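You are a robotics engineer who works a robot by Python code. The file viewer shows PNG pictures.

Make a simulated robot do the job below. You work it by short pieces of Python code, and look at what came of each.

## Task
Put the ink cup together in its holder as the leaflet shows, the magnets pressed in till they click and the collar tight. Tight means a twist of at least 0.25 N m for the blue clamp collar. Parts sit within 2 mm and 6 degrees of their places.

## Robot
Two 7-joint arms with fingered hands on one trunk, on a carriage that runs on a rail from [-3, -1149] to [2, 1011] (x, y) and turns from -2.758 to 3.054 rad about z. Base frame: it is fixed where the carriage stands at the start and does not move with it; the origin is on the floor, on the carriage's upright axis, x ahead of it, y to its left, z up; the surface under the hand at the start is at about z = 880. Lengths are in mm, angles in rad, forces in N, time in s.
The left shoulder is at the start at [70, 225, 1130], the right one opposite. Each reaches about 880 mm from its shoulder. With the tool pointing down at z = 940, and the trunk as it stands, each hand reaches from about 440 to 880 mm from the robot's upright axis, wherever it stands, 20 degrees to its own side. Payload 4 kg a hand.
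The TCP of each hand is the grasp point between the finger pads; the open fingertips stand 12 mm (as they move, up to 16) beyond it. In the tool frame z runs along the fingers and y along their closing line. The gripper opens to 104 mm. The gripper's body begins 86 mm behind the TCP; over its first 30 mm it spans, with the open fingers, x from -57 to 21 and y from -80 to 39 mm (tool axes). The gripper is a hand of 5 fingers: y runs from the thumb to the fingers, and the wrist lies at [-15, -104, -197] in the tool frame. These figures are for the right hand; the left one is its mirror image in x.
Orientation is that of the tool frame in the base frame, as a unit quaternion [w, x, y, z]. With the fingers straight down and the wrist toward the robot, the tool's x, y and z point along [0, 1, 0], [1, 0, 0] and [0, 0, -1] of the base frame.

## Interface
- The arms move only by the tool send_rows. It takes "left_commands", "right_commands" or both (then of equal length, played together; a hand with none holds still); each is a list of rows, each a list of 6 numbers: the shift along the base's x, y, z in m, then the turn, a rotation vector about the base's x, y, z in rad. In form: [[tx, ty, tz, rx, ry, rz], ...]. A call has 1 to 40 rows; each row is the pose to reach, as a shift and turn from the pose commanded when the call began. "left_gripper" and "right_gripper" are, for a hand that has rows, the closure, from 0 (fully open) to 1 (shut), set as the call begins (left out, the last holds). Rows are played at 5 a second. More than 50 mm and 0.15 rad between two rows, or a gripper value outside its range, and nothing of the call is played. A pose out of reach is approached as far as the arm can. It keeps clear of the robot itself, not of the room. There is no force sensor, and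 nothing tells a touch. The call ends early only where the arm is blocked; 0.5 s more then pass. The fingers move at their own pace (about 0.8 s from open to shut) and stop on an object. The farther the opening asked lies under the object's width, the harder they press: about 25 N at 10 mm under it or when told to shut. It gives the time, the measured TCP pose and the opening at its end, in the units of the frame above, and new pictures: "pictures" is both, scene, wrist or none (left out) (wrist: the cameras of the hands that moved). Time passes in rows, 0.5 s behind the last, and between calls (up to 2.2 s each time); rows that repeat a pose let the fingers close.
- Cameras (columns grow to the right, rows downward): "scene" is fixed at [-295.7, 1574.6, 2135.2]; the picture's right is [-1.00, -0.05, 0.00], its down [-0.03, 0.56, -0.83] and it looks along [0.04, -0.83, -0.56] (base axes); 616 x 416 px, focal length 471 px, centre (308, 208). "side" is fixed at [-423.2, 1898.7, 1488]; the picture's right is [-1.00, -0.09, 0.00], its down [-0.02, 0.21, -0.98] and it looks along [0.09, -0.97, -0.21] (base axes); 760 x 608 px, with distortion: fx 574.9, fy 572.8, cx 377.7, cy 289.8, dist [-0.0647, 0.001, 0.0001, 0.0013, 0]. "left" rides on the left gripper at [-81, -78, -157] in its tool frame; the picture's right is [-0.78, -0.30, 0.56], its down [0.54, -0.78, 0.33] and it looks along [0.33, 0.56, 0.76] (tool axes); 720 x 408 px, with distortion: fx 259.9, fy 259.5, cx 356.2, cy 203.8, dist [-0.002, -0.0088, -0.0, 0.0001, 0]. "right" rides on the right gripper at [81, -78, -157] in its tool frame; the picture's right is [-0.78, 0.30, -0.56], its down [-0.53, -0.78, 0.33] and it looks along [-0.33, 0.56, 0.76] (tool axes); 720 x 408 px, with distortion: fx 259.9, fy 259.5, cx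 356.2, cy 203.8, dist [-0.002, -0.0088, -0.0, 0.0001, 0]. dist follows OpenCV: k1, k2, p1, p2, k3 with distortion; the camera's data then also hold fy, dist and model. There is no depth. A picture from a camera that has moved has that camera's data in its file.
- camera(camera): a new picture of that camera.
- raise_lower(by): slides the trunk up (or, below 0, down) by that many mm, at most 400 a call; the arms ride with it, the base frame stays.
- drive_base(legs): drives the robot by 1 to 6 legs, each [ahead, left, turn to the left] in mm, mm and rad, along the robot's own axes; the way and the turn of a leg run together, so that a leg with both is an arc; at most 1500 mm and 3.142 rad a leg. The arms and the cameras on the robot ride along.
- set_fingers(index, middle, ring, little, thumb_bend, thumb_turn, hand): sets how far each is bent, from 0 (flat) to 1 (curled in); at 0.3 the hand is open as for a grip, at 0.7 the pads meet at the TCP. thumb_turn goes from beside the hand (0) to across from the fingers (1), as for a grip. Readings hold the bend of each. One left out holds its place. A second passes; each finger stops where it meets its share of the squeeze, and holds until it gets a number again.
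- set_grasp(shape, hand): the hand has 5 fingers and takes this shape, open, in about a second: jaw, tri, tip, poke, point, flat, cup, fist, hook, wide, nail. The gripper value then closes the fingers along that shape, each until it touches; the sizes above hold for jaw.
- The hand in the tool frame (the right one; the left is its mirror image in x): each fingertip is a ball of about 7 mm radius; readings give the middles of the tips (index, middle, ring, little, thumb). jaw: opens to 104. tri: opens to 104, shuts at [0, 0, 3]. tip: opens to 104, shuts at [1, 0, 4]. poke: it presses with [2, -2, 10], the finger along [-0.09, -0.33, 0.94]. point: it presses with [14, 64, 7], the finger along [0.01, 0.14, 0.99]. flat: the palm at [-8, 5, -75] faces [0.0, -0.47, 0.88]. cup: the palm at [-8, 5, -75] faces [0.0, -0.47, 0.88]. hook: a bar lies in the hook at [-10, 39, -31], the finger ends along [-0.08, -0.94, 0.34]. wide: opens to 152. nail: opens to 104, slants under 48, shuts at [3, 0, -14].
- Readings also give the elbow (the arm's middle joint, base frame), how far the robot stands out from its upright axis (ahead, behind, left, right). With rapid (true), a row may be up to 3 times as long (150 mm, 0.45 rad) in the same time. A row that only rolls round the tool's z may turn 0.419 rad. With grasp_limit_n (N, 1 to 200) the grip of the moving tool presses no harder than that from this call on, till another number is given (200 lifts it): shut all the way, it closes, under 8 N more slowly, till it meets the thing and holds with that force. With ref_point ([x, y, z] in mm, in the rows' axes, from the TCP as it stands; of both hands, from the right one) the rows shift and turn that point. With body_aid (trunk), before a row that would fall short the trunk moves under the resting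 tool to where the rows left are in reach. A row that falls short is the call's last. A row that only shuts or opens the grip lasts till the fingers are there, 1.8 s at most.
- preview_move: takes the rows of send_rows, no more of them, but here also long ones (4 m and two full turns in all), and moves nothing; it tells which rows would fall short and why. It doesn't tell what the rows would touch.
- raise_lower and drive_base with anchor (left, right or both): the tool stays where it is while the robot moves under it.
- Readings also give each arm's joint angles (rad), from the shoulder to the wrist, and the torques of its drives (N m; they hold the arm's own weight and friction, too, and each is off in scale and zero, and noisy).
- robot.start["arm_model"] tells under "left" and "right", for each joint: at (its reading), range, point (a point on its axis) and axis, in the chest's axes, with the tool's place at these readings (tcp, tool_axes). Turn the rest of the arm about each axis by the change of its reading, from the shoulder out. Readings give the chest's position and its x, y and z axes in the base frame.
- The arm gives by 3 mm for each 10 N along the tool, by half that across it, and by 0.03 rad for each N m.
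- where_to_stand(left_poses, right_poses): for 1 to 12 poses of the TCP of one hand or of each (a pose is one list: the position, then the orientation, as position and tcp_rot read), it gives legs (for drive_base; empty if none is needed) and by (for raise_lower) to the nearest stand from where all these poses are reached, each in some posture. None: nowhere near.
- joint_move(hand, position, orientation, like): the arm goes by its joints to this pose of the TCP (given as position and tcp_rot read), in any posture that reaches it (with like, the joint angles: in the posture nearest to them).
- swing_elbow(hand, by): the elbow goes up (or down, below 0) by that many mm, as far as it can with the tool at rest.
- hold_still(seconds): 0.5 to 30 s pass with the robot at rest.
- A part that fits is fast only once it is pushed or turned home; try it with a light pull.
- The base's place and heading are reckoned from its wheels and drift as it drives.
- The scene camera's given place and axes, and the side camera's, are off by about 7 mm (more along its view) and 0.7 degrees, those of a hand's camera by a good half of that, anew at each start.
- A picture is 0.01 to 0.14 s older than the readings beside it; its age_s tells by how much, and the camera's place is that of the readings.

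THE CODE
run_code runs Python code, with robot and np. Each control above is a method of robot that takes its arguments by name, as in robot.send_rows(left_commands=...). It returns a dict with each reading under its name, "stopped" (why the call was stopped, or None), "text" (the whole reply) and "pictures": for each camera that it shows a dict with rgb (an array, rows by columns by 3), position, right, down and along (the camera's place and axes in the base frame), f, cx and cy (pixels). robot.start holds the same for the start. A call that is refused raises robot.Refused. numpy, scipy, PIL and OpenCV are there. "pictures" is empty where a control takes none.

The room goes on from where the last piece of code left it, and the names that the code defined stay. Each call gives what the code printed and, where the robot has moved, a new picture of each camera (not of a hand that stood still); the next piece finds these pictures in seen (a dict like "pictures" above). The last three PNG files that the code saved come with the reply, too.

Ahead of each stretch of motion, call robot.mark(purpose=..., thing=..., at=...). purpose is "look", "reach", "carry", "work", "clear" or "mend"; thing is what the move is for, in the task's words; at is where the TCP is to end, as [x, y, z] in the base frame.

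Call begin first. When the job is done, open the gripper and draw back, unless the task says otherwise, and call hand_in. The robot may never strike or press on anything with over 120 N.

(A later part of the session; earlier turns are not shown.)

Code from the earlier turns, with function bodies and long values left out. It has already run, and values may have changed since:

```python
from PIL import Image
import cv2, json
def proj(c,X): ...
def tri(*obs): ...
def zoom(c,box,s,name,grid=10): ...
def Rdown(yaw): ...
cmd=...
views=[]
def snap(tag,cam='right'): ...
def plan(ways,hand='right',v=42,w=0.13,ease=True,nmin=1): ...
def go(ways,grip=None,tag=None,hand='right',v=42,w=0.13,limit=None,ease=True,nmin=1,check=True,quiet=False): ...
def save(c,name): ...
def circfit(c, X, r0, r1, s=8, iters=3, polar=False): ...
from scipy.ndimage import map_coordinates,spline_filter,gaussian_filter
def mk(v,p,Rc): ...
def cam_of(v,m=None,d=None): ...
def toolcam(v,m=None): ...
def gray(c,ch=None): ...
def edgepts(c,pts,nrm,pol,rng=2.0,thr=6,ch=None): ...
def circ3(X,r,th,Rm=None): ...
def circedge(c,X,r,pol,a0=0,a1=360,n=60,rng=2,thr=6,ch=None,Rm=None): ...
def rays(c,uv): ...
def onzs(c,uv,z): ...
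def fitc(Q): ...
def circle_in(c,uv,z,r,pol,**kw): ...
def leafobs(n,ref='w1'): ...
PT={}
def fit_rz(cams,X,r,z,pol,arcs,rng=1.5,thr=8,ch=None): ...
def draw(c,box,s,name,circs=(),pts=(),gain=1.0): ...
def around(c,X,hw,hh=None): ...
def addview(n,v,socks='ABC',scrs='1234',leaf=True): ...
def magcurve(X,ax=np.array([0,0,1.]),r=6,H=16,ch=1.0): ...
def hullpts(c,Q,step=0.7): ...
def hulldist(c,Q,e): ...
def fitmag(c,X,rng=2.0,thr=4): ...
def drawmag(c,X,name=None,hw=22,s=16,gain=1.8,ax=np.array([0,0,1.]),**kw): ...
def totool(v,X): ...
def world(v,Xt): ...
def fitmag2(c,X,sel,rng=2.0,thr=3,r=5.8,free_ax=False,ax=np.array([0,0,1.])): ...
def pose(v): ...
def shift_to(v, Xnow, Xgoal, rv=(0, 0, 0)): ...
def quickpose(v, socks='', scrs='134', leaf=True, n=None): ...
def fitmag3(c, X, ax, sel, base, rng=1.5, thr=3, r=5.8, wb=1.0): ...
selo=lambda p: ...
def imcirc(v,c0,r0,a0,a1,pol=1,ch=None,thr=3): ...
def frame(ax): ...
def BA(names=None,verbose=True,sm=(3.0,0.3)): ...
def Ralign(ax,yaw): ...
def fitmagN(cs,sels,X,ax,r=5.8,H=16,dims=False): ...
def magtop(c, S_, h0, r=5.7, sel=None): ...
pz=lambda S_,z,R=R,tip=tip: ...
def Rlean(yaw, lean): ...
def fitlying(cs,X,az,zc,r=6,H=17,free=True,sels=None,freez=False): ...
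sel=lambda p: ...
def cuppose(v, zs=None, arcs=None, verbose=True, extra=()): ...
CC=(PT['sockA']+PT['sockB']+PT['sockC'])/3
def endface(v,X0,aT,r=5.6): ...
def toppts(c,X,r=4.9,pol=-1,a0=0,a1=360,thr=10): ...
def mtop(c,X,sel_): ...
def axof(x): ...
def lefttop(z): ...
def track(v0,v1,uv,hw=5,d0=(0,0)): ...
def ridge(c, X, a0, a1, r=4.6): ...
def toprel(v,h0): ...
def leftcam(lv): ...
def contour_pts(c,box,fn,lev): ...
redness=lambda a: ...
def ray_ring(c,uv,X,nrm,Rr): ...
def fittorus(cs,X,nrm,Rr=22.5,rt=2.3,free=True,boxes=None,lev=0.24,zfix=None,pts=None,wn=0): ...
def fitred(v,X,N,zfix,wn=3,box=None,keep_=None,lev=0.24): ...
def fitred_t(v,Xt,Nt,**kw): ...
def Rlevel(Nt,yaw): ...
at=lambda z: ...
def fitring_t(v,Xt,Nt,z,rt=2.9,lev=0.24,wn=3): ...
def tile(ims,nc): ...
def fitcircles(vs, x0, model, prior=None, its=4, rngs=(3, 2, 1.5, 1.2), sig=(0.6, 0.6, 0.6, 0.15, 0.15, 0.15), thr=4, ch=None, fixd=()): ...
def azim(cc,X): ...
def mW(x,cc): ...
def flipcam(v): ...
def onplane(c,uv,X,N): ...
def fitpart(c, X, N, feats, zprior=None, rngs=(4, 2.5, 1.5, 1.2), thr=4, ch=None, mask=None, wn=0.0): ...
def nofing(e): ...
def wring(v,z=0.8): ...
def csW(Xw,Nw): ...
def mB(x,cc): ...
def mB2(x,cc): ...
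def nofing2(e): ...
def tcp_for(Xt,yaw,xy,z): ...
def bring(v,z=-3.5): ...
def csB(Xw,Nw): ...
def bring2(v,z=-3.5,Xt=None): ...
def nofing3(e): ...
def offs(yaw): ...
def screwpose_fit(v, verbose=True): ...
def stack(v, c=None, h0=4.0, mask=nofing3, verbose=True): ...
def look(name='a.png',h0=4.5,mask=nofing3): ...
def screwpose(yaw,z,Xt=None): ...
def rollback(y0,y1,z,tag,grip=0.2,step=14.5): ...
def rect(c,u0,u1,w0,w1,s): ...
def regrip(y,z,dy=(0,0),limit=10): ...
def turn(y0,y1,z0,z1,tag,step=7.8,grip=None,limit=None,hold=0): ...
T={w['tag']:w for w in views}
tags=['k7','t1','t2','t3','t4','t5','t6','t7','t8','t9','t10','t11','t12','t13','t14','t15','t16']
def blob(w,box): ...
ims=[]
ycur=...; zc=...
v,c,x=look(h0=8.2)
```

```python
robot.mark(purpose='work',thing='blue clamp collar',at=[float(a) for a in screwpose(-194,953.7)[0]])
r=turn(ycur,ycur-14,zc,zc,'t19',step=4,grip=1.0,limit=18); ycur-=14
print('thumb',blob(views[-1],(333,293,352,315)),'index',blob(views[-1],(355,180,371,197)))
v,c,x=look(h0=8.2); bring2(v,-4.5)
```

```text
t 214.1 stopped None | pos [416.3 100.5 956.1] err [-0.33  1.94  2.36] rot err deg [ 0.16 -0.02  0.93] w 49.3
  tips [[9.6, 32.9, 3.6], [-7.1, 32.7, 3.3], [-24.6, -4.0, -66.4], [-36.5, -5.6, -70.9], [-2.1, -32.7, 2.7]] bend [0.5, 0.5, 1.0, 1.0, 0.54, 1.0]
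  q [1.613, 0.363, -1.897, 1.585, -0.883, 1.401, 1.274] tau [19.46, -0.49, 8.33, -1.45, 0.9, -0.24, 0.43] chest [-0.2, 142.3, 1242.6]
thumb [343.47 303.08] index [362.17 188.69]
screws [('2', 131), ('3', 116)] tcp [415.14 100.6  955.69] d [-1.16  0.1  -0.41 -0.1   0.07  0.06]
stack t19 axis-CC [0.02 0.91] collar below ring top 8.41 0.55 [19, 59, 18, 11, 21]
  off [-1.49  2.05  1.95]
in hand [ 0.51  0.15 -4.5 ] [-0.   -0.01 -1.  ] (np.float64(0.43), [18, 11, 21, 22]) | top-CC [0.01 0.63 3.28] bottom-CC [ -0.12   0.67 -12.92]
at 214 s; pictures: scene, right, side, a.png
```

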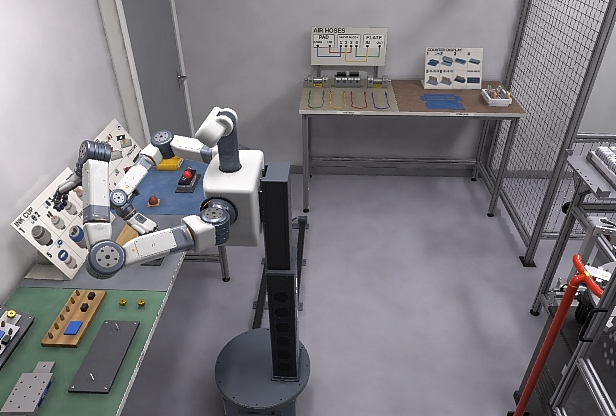

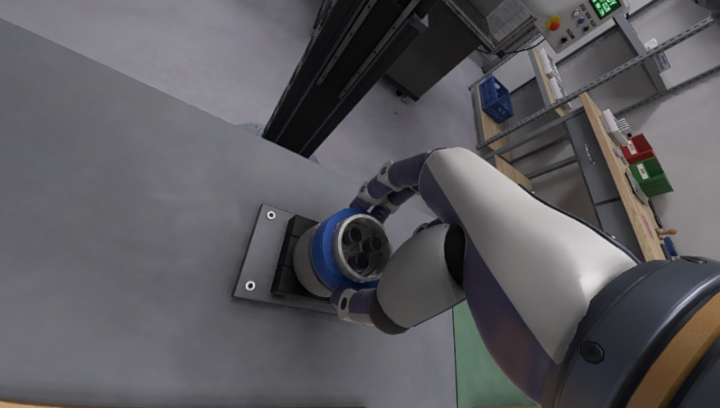

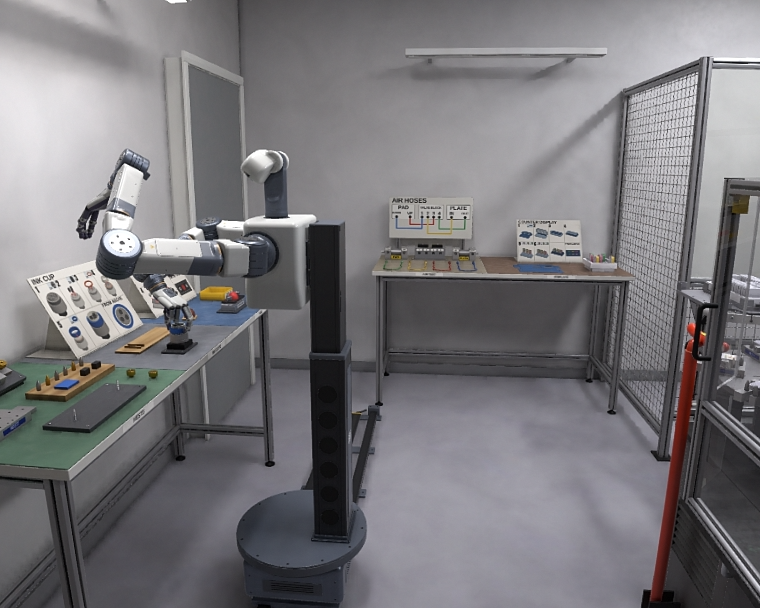

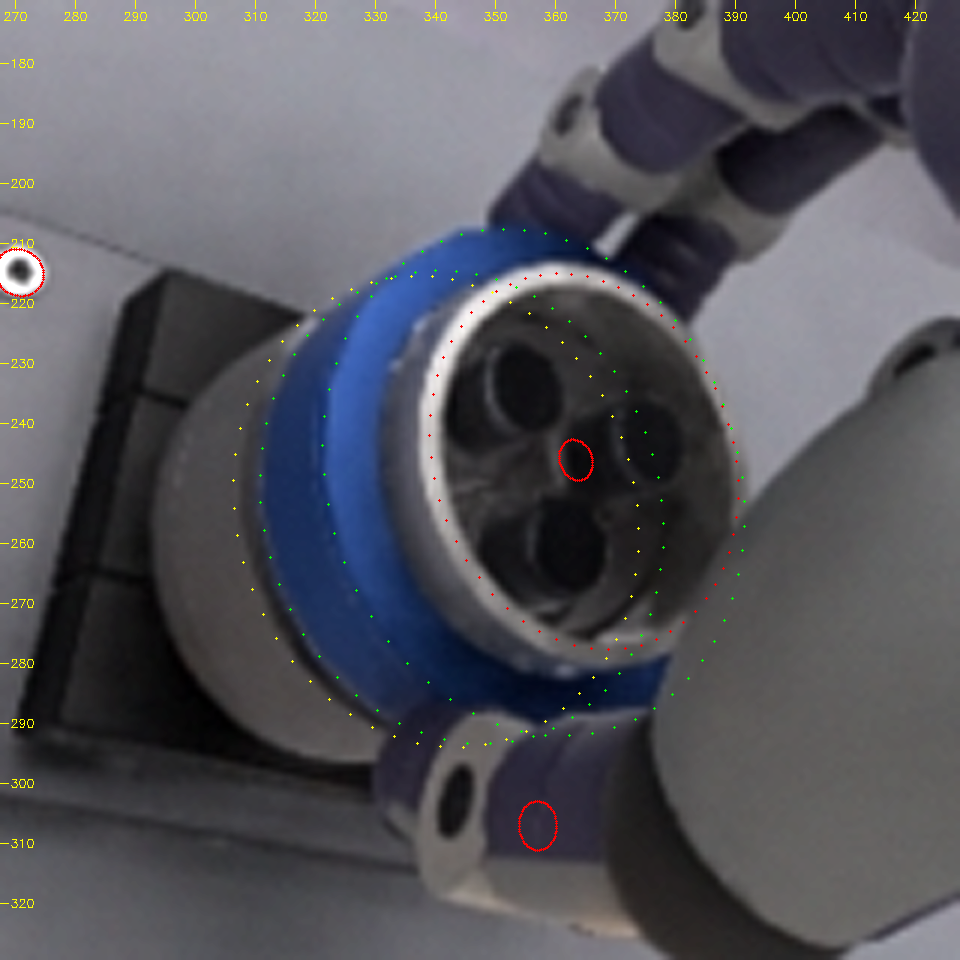

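```python
p,R=cmd['right']
pu=p+[0,0,58]
robot.mark(purpose='clear',thing='blue clamp collar',at=[float(a) for a in pu])
r=go([(p,R)],grip=0.1,nmin=2,quiet=True); print(r['right_gripper_width'],r['right_joint torques'])
assert r['right_gripper_width']>75
r=go([(p+[0,0,20],R),(pu,Rdown(-180))],v=22,tag='z1')
v=views[-1]; c=screwpose_fit(v); x=stack(v,c,8.0,None)
Pw=np.r_[x[:2],CC[2]+11.3]; Pb=Pw-[0,0,x[2]]
cs=[(Pw,21.4,(255,0,0)),(Pb,29.7),(Pb-[0,0,16.3],29.5),(CC+[0,0,-18.08],29.82,(255,255,0))]+[(PT['sock'+k]+[0,0,9],6,(0,255,255)) for k in 'ABC']+[(PT['scr'+k],3.55,(255,0,0)) for k in '1234']
draw(c,around(c,CC+[0,0,-15],65),8,'a.png',cs,gain=1.6)
```

```text
92.7 [19.63, -1.57, 8.04, -0.77, 0.73, 0.03, -0.01]
t 217.1 stopped None | pos [ 415.6  100.8 1012.9] err [-1.03  2.24  1.16] rot err deg [ 0.16 -0.   -0.16] w 92.7
  tips [[8.8, 53.4, 4.8], [-7.1, 53.5, 4.0], [-25.6, -7.1, -56.2], [-36.5, -7.9, -61.6], [-0.3, -54.7, 3.2]] bend [0.34, 0.34, 0.95, 0.96, 0.35, 0.98]
  q [1.712, 0.319, -1.855, 1.581, -0.833, 1.576, 1.155] tau [20.25, -1.57, 7.61, -1.88, 0.63, 0.12, 0.04] chest [0.8, 140.8, 1242.5]
screws [('1', 46), ('2', 118), ('3', 100)] tcp [ 415.15  100.84 1013.25] d [-0.45  0.04  0.35 -0.08  0.04 -0.08]
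stack z1 axis-CC [0.4  1.32] collar below ring top 8.16 0.8 [44, 71, 29, 42, 26]
at 217 s; pictures: scene, right, side, a.png
```

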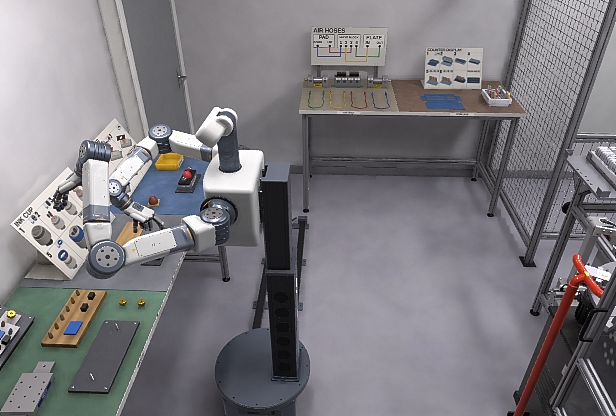

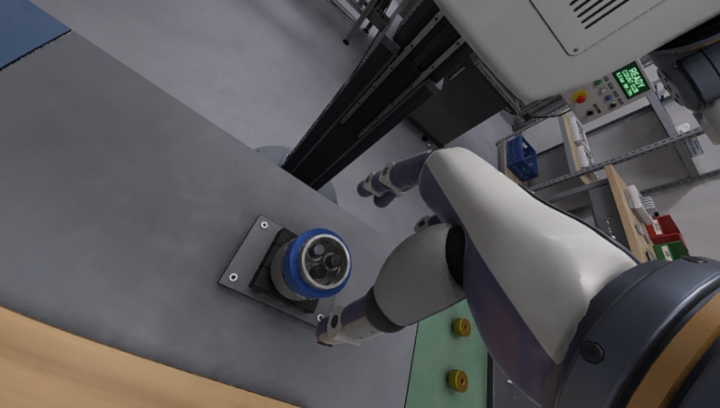

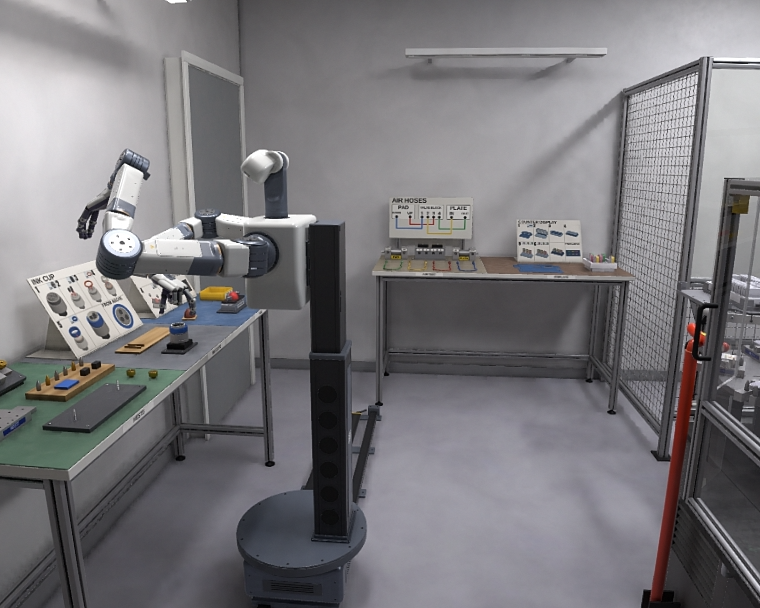

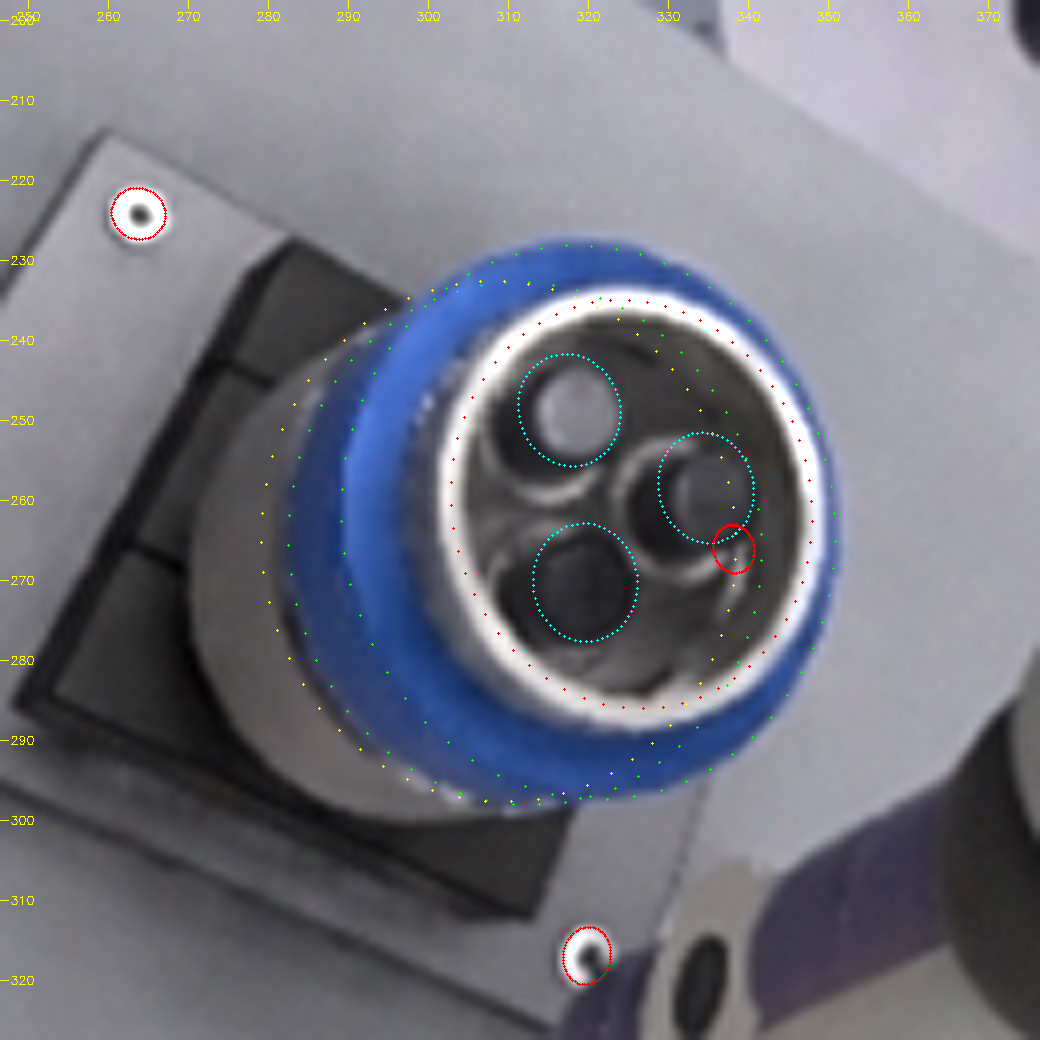

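```python
pe=np.array([412,70,1075.])
robot.mark(purpose='clear',thing='ink cup',at=[float(a) for a in pe])
r=go([(pe,-110)],grip=0.0,tag='z2')
v2=views[-1]; c2=screwpose_fit(v2); x2=stack(v2,c2,8.0,None)
# triangulate the white ring's top from the two last pictures
T={w['tag']:w for w in views}
def mT(x,cc):
    az=azim(cc,x); P=np.array(x[:3]); return [(P,22.6,-1,az+70,az+290),(P,20.18,1,0,360)]
xr,cams=fitcircles([T['z1'],T['z2']],np.r_[CC[:2]+[.4,.8],968.2],mT,rngs=(2,1.5,1.2,1.2),thr=5,ch=[1,0,0],sig=(.2,.2,.3,.02,.02,.02))
print('ring top - CC',xr-CC)
Pw=np.r_[x2[:2],CC[2]+11.3]; Pb=Pw-[0,0,x2[2]]
cs=[(Pw,21.4,(255,0,0)),(Pb,29.7),(CC+[0,0,-18.08],29.82,(255,255,0))]+[(PT['sock'+k]+[0,0,9],6,(0,255,255)) for k in 'ABC']+[(PT['scr'+k],3.55,(255,0,0)) for k in '1234']
draw(c2,around(c2,CC+[0,0,-25],55),9,'a.png',cs,gain=1.5)
save(c2,'b.png')
s0=robot.start['pictures']; sc=robot.camera(camera='side')['pictures']['side']
Image.fromarray(tile([zoom(s0['side'],(0,250,300,470),2.4,None,100),zoom(sc,(0,250,300,470),2.4,None,100)],2)).save('c.png')
```

```text
t 219.8 stopped None | pos [ 411.2   72.8 1075.9] err [-0.8  2.8  0.9] rot err deg [ 0.02  0.11 -0.15] w 98.4
  tips [[9.4, 57.2, 4.7], [-7.3, 58.7, 3.7], [-25.6, -7.1, -56.2], [-36.5, -7.9, -61.6], [-0.5, -59.5, 2.7]] bend [0.31, 0.3, 0.95, 0.96, 0.33, 0.97]
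  q [1.986, 0.178, -1.93, 1.78, -1.054, 1.861, 0.241] tau [17.1, -0.71, 6.52, -3.34, 0.16, 0.74, -0.01] chest [-0.1, 140.8, 1243.1]
screws [('1', 105), ('2', 90), ('3', 72), ('4', 91)] tcp [ 411.13   71.83 1075.88] d [-0.07 -0.97 -0.02 -0.16 -0.09  0.03]
stack z2 axis-CC [0.6  0.89] collar below ring top 7.3 0.54 [44, 71, 30, 42, 16]
fit [415.88 100.55 969.33] med 0.27 [[44, 71], [44, 71]]
  d [[ 0.01  0.03 -0.07  0.   -0.    0.  ]
 [-0.01 -0.03  0.07 -0.    0.    0.  ]]
ring top - CC [ 1.01  1.05 12.42]
at 220 s; pictures: scene, right, side, a.png, b.png, c.png
```

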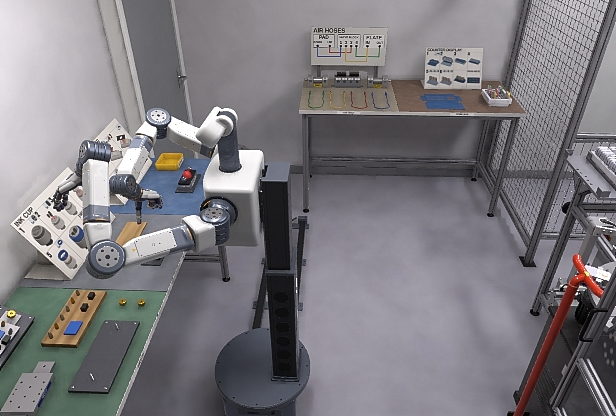

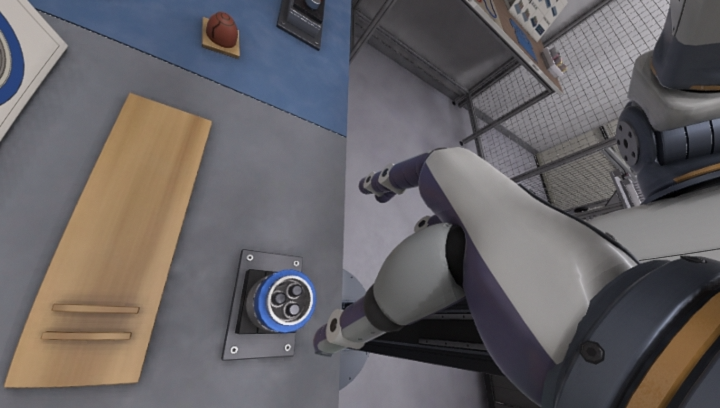

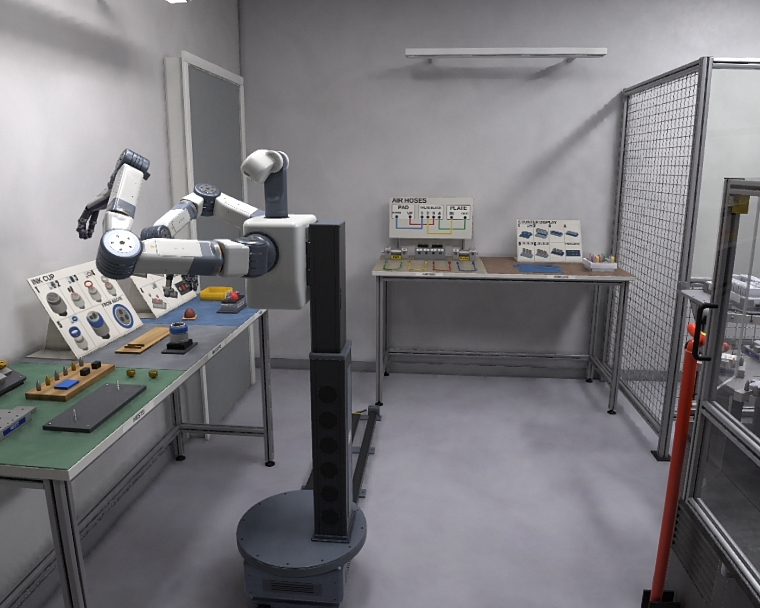

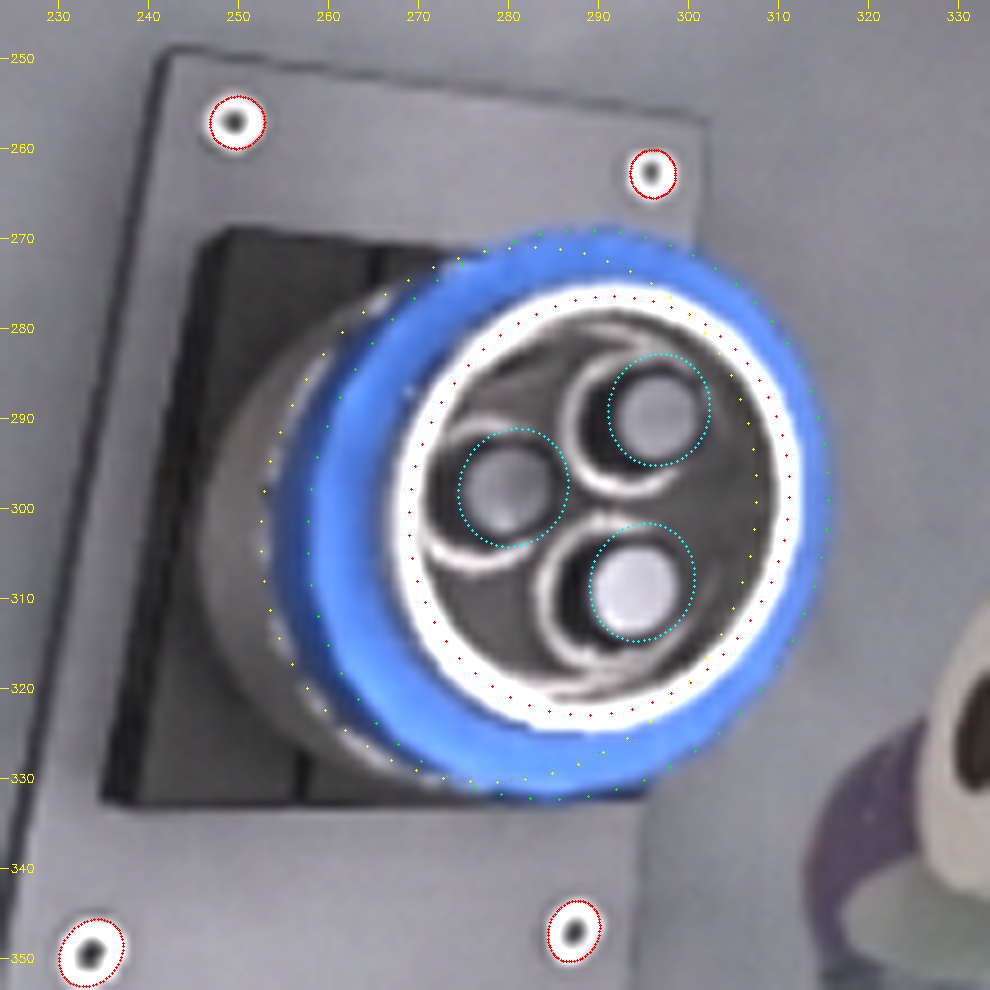

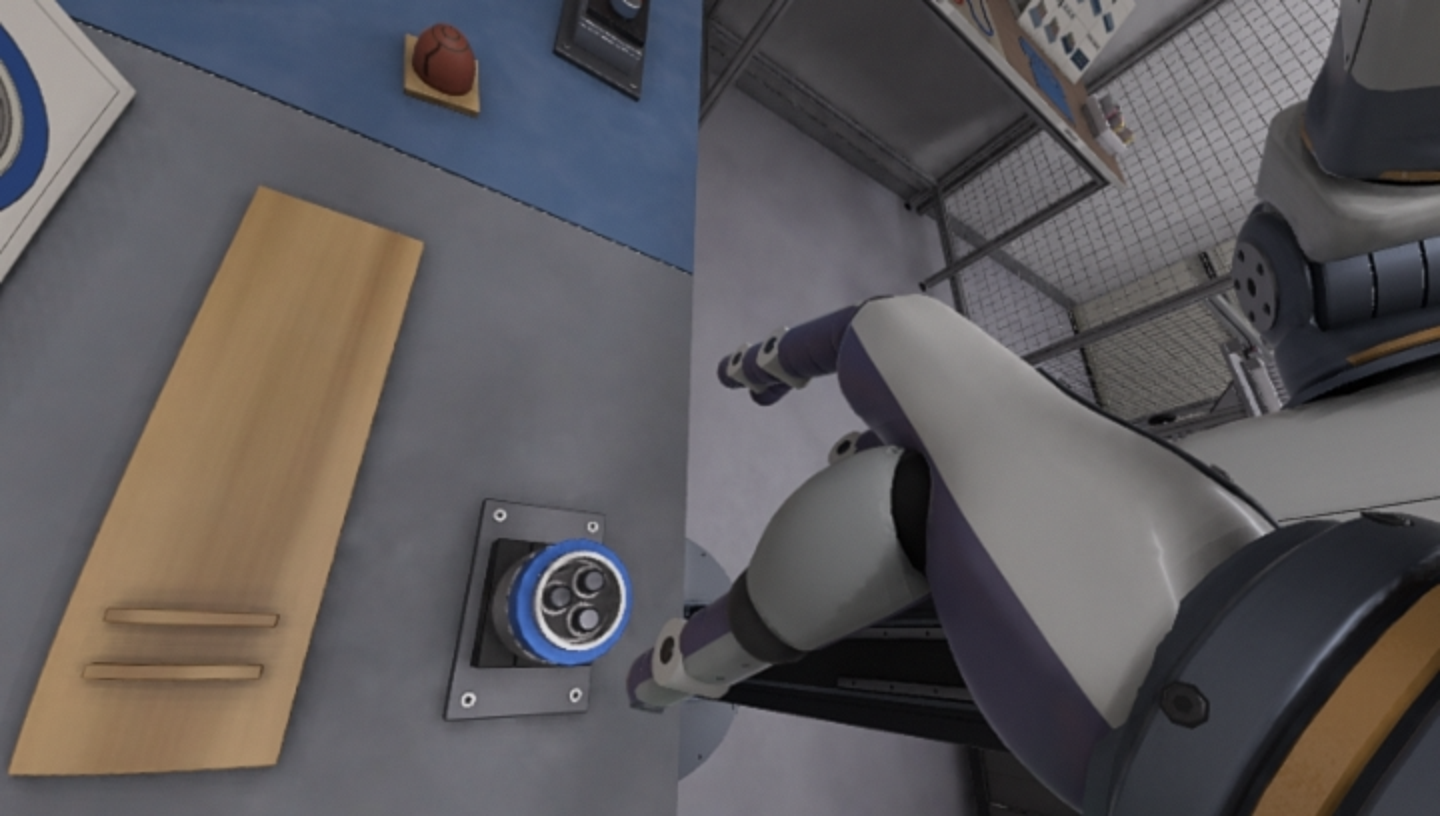

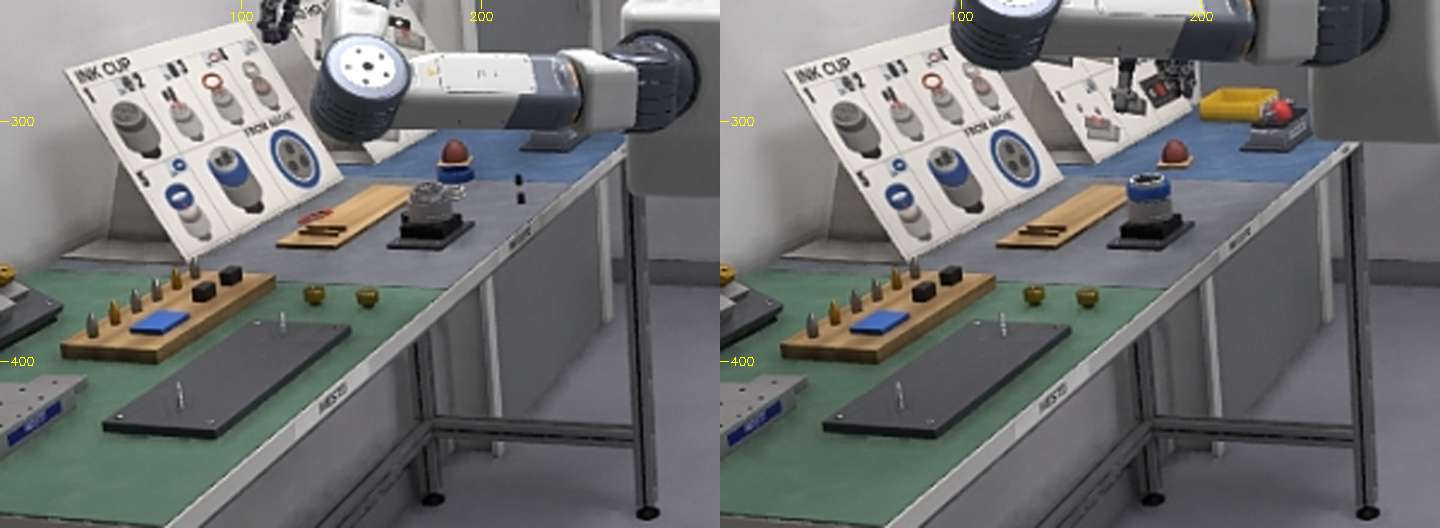

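```python
c1=cam_of(T['z1']); c2=cam_of(T['z2'])
for k in 'ABC':
    X=PT['sock'+k]+[0.5,0.5,9]; out=[]
    for cc in (c1,c2):
        try:
            Xn,r_,res,ne=circle_in(cc,proj(cc,X)[0],X[2],4.8,-1,rng=2.0,thr=5); out.append((cc,proj(cc,Xn)[0])); print(k,(Xn-PT['sock'+k]).round(2),round(r_,2),round(res,2),ne)
        except Exception as e: print(k,'no fit')
    if len(out)==2: print('  tri',tri(*out)[0]-PT['sock'+k])
# lower edge of the cup's body, now and before the collar went on
for t in ['e8','f7','z1','z2']:
    cc=cam_of(T[t]); az=azim(cc,CC); best=[]
    for z in np.arange(905,920,0.25):
        p_=proj(cc,circ3([CC[0],CC[1],z],29.82,np.radians(np.linspace(az-40,az+40,30)))); q_=proj(cc,circ3([CC[0],CC[1],z-1.5],29.82,np.radians(np.linspace(az-40,az+40,30)))); g=gray(cc)
        best.append((float(np.mean(map_coordinates(g,[p_[:,1],p_[:,0]],order=1)-map_coordinates(g,[q_[:,1],q_[:,0]],order=1))),z-0.75))
    print(t,'lower edge z',max(best),'az',round(az))
```

```text
A [0.85 0.06 9.  ] 4.55 0.08 34
A [0.66 0.25 9.  ] 4.38 0.13 60
  tri [0.63 0.22 8.62]
B [-0.16  1.03  9.  ] 4.69 0.1 60
B [0.2  0.95 9.  ] 4.43 0.08 60
  tri [0.1  0.95 9.19]
C [0.79 0.95 9.  ] 4.68 0.2 57
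C [0.91 0.88 9.  ] 4.6 0.12 60
  tri [0.9  0.88 9.13]
e8 lower edge z (6.428529739379883, np.float64(910.25)) az 84
f7 lower edge z (5.784920692443848, np.float64(909.75)) az 84
z1 lower edge z (8.500779151916504, np.float64(912.5)) az -46
z2 lower edge z (4.577570915222168, np.float64(909.75)) az 10
at 220 s; pictures: none, as the robot has not moved
```

Request:
hand_in()

```text
Handed in.
```

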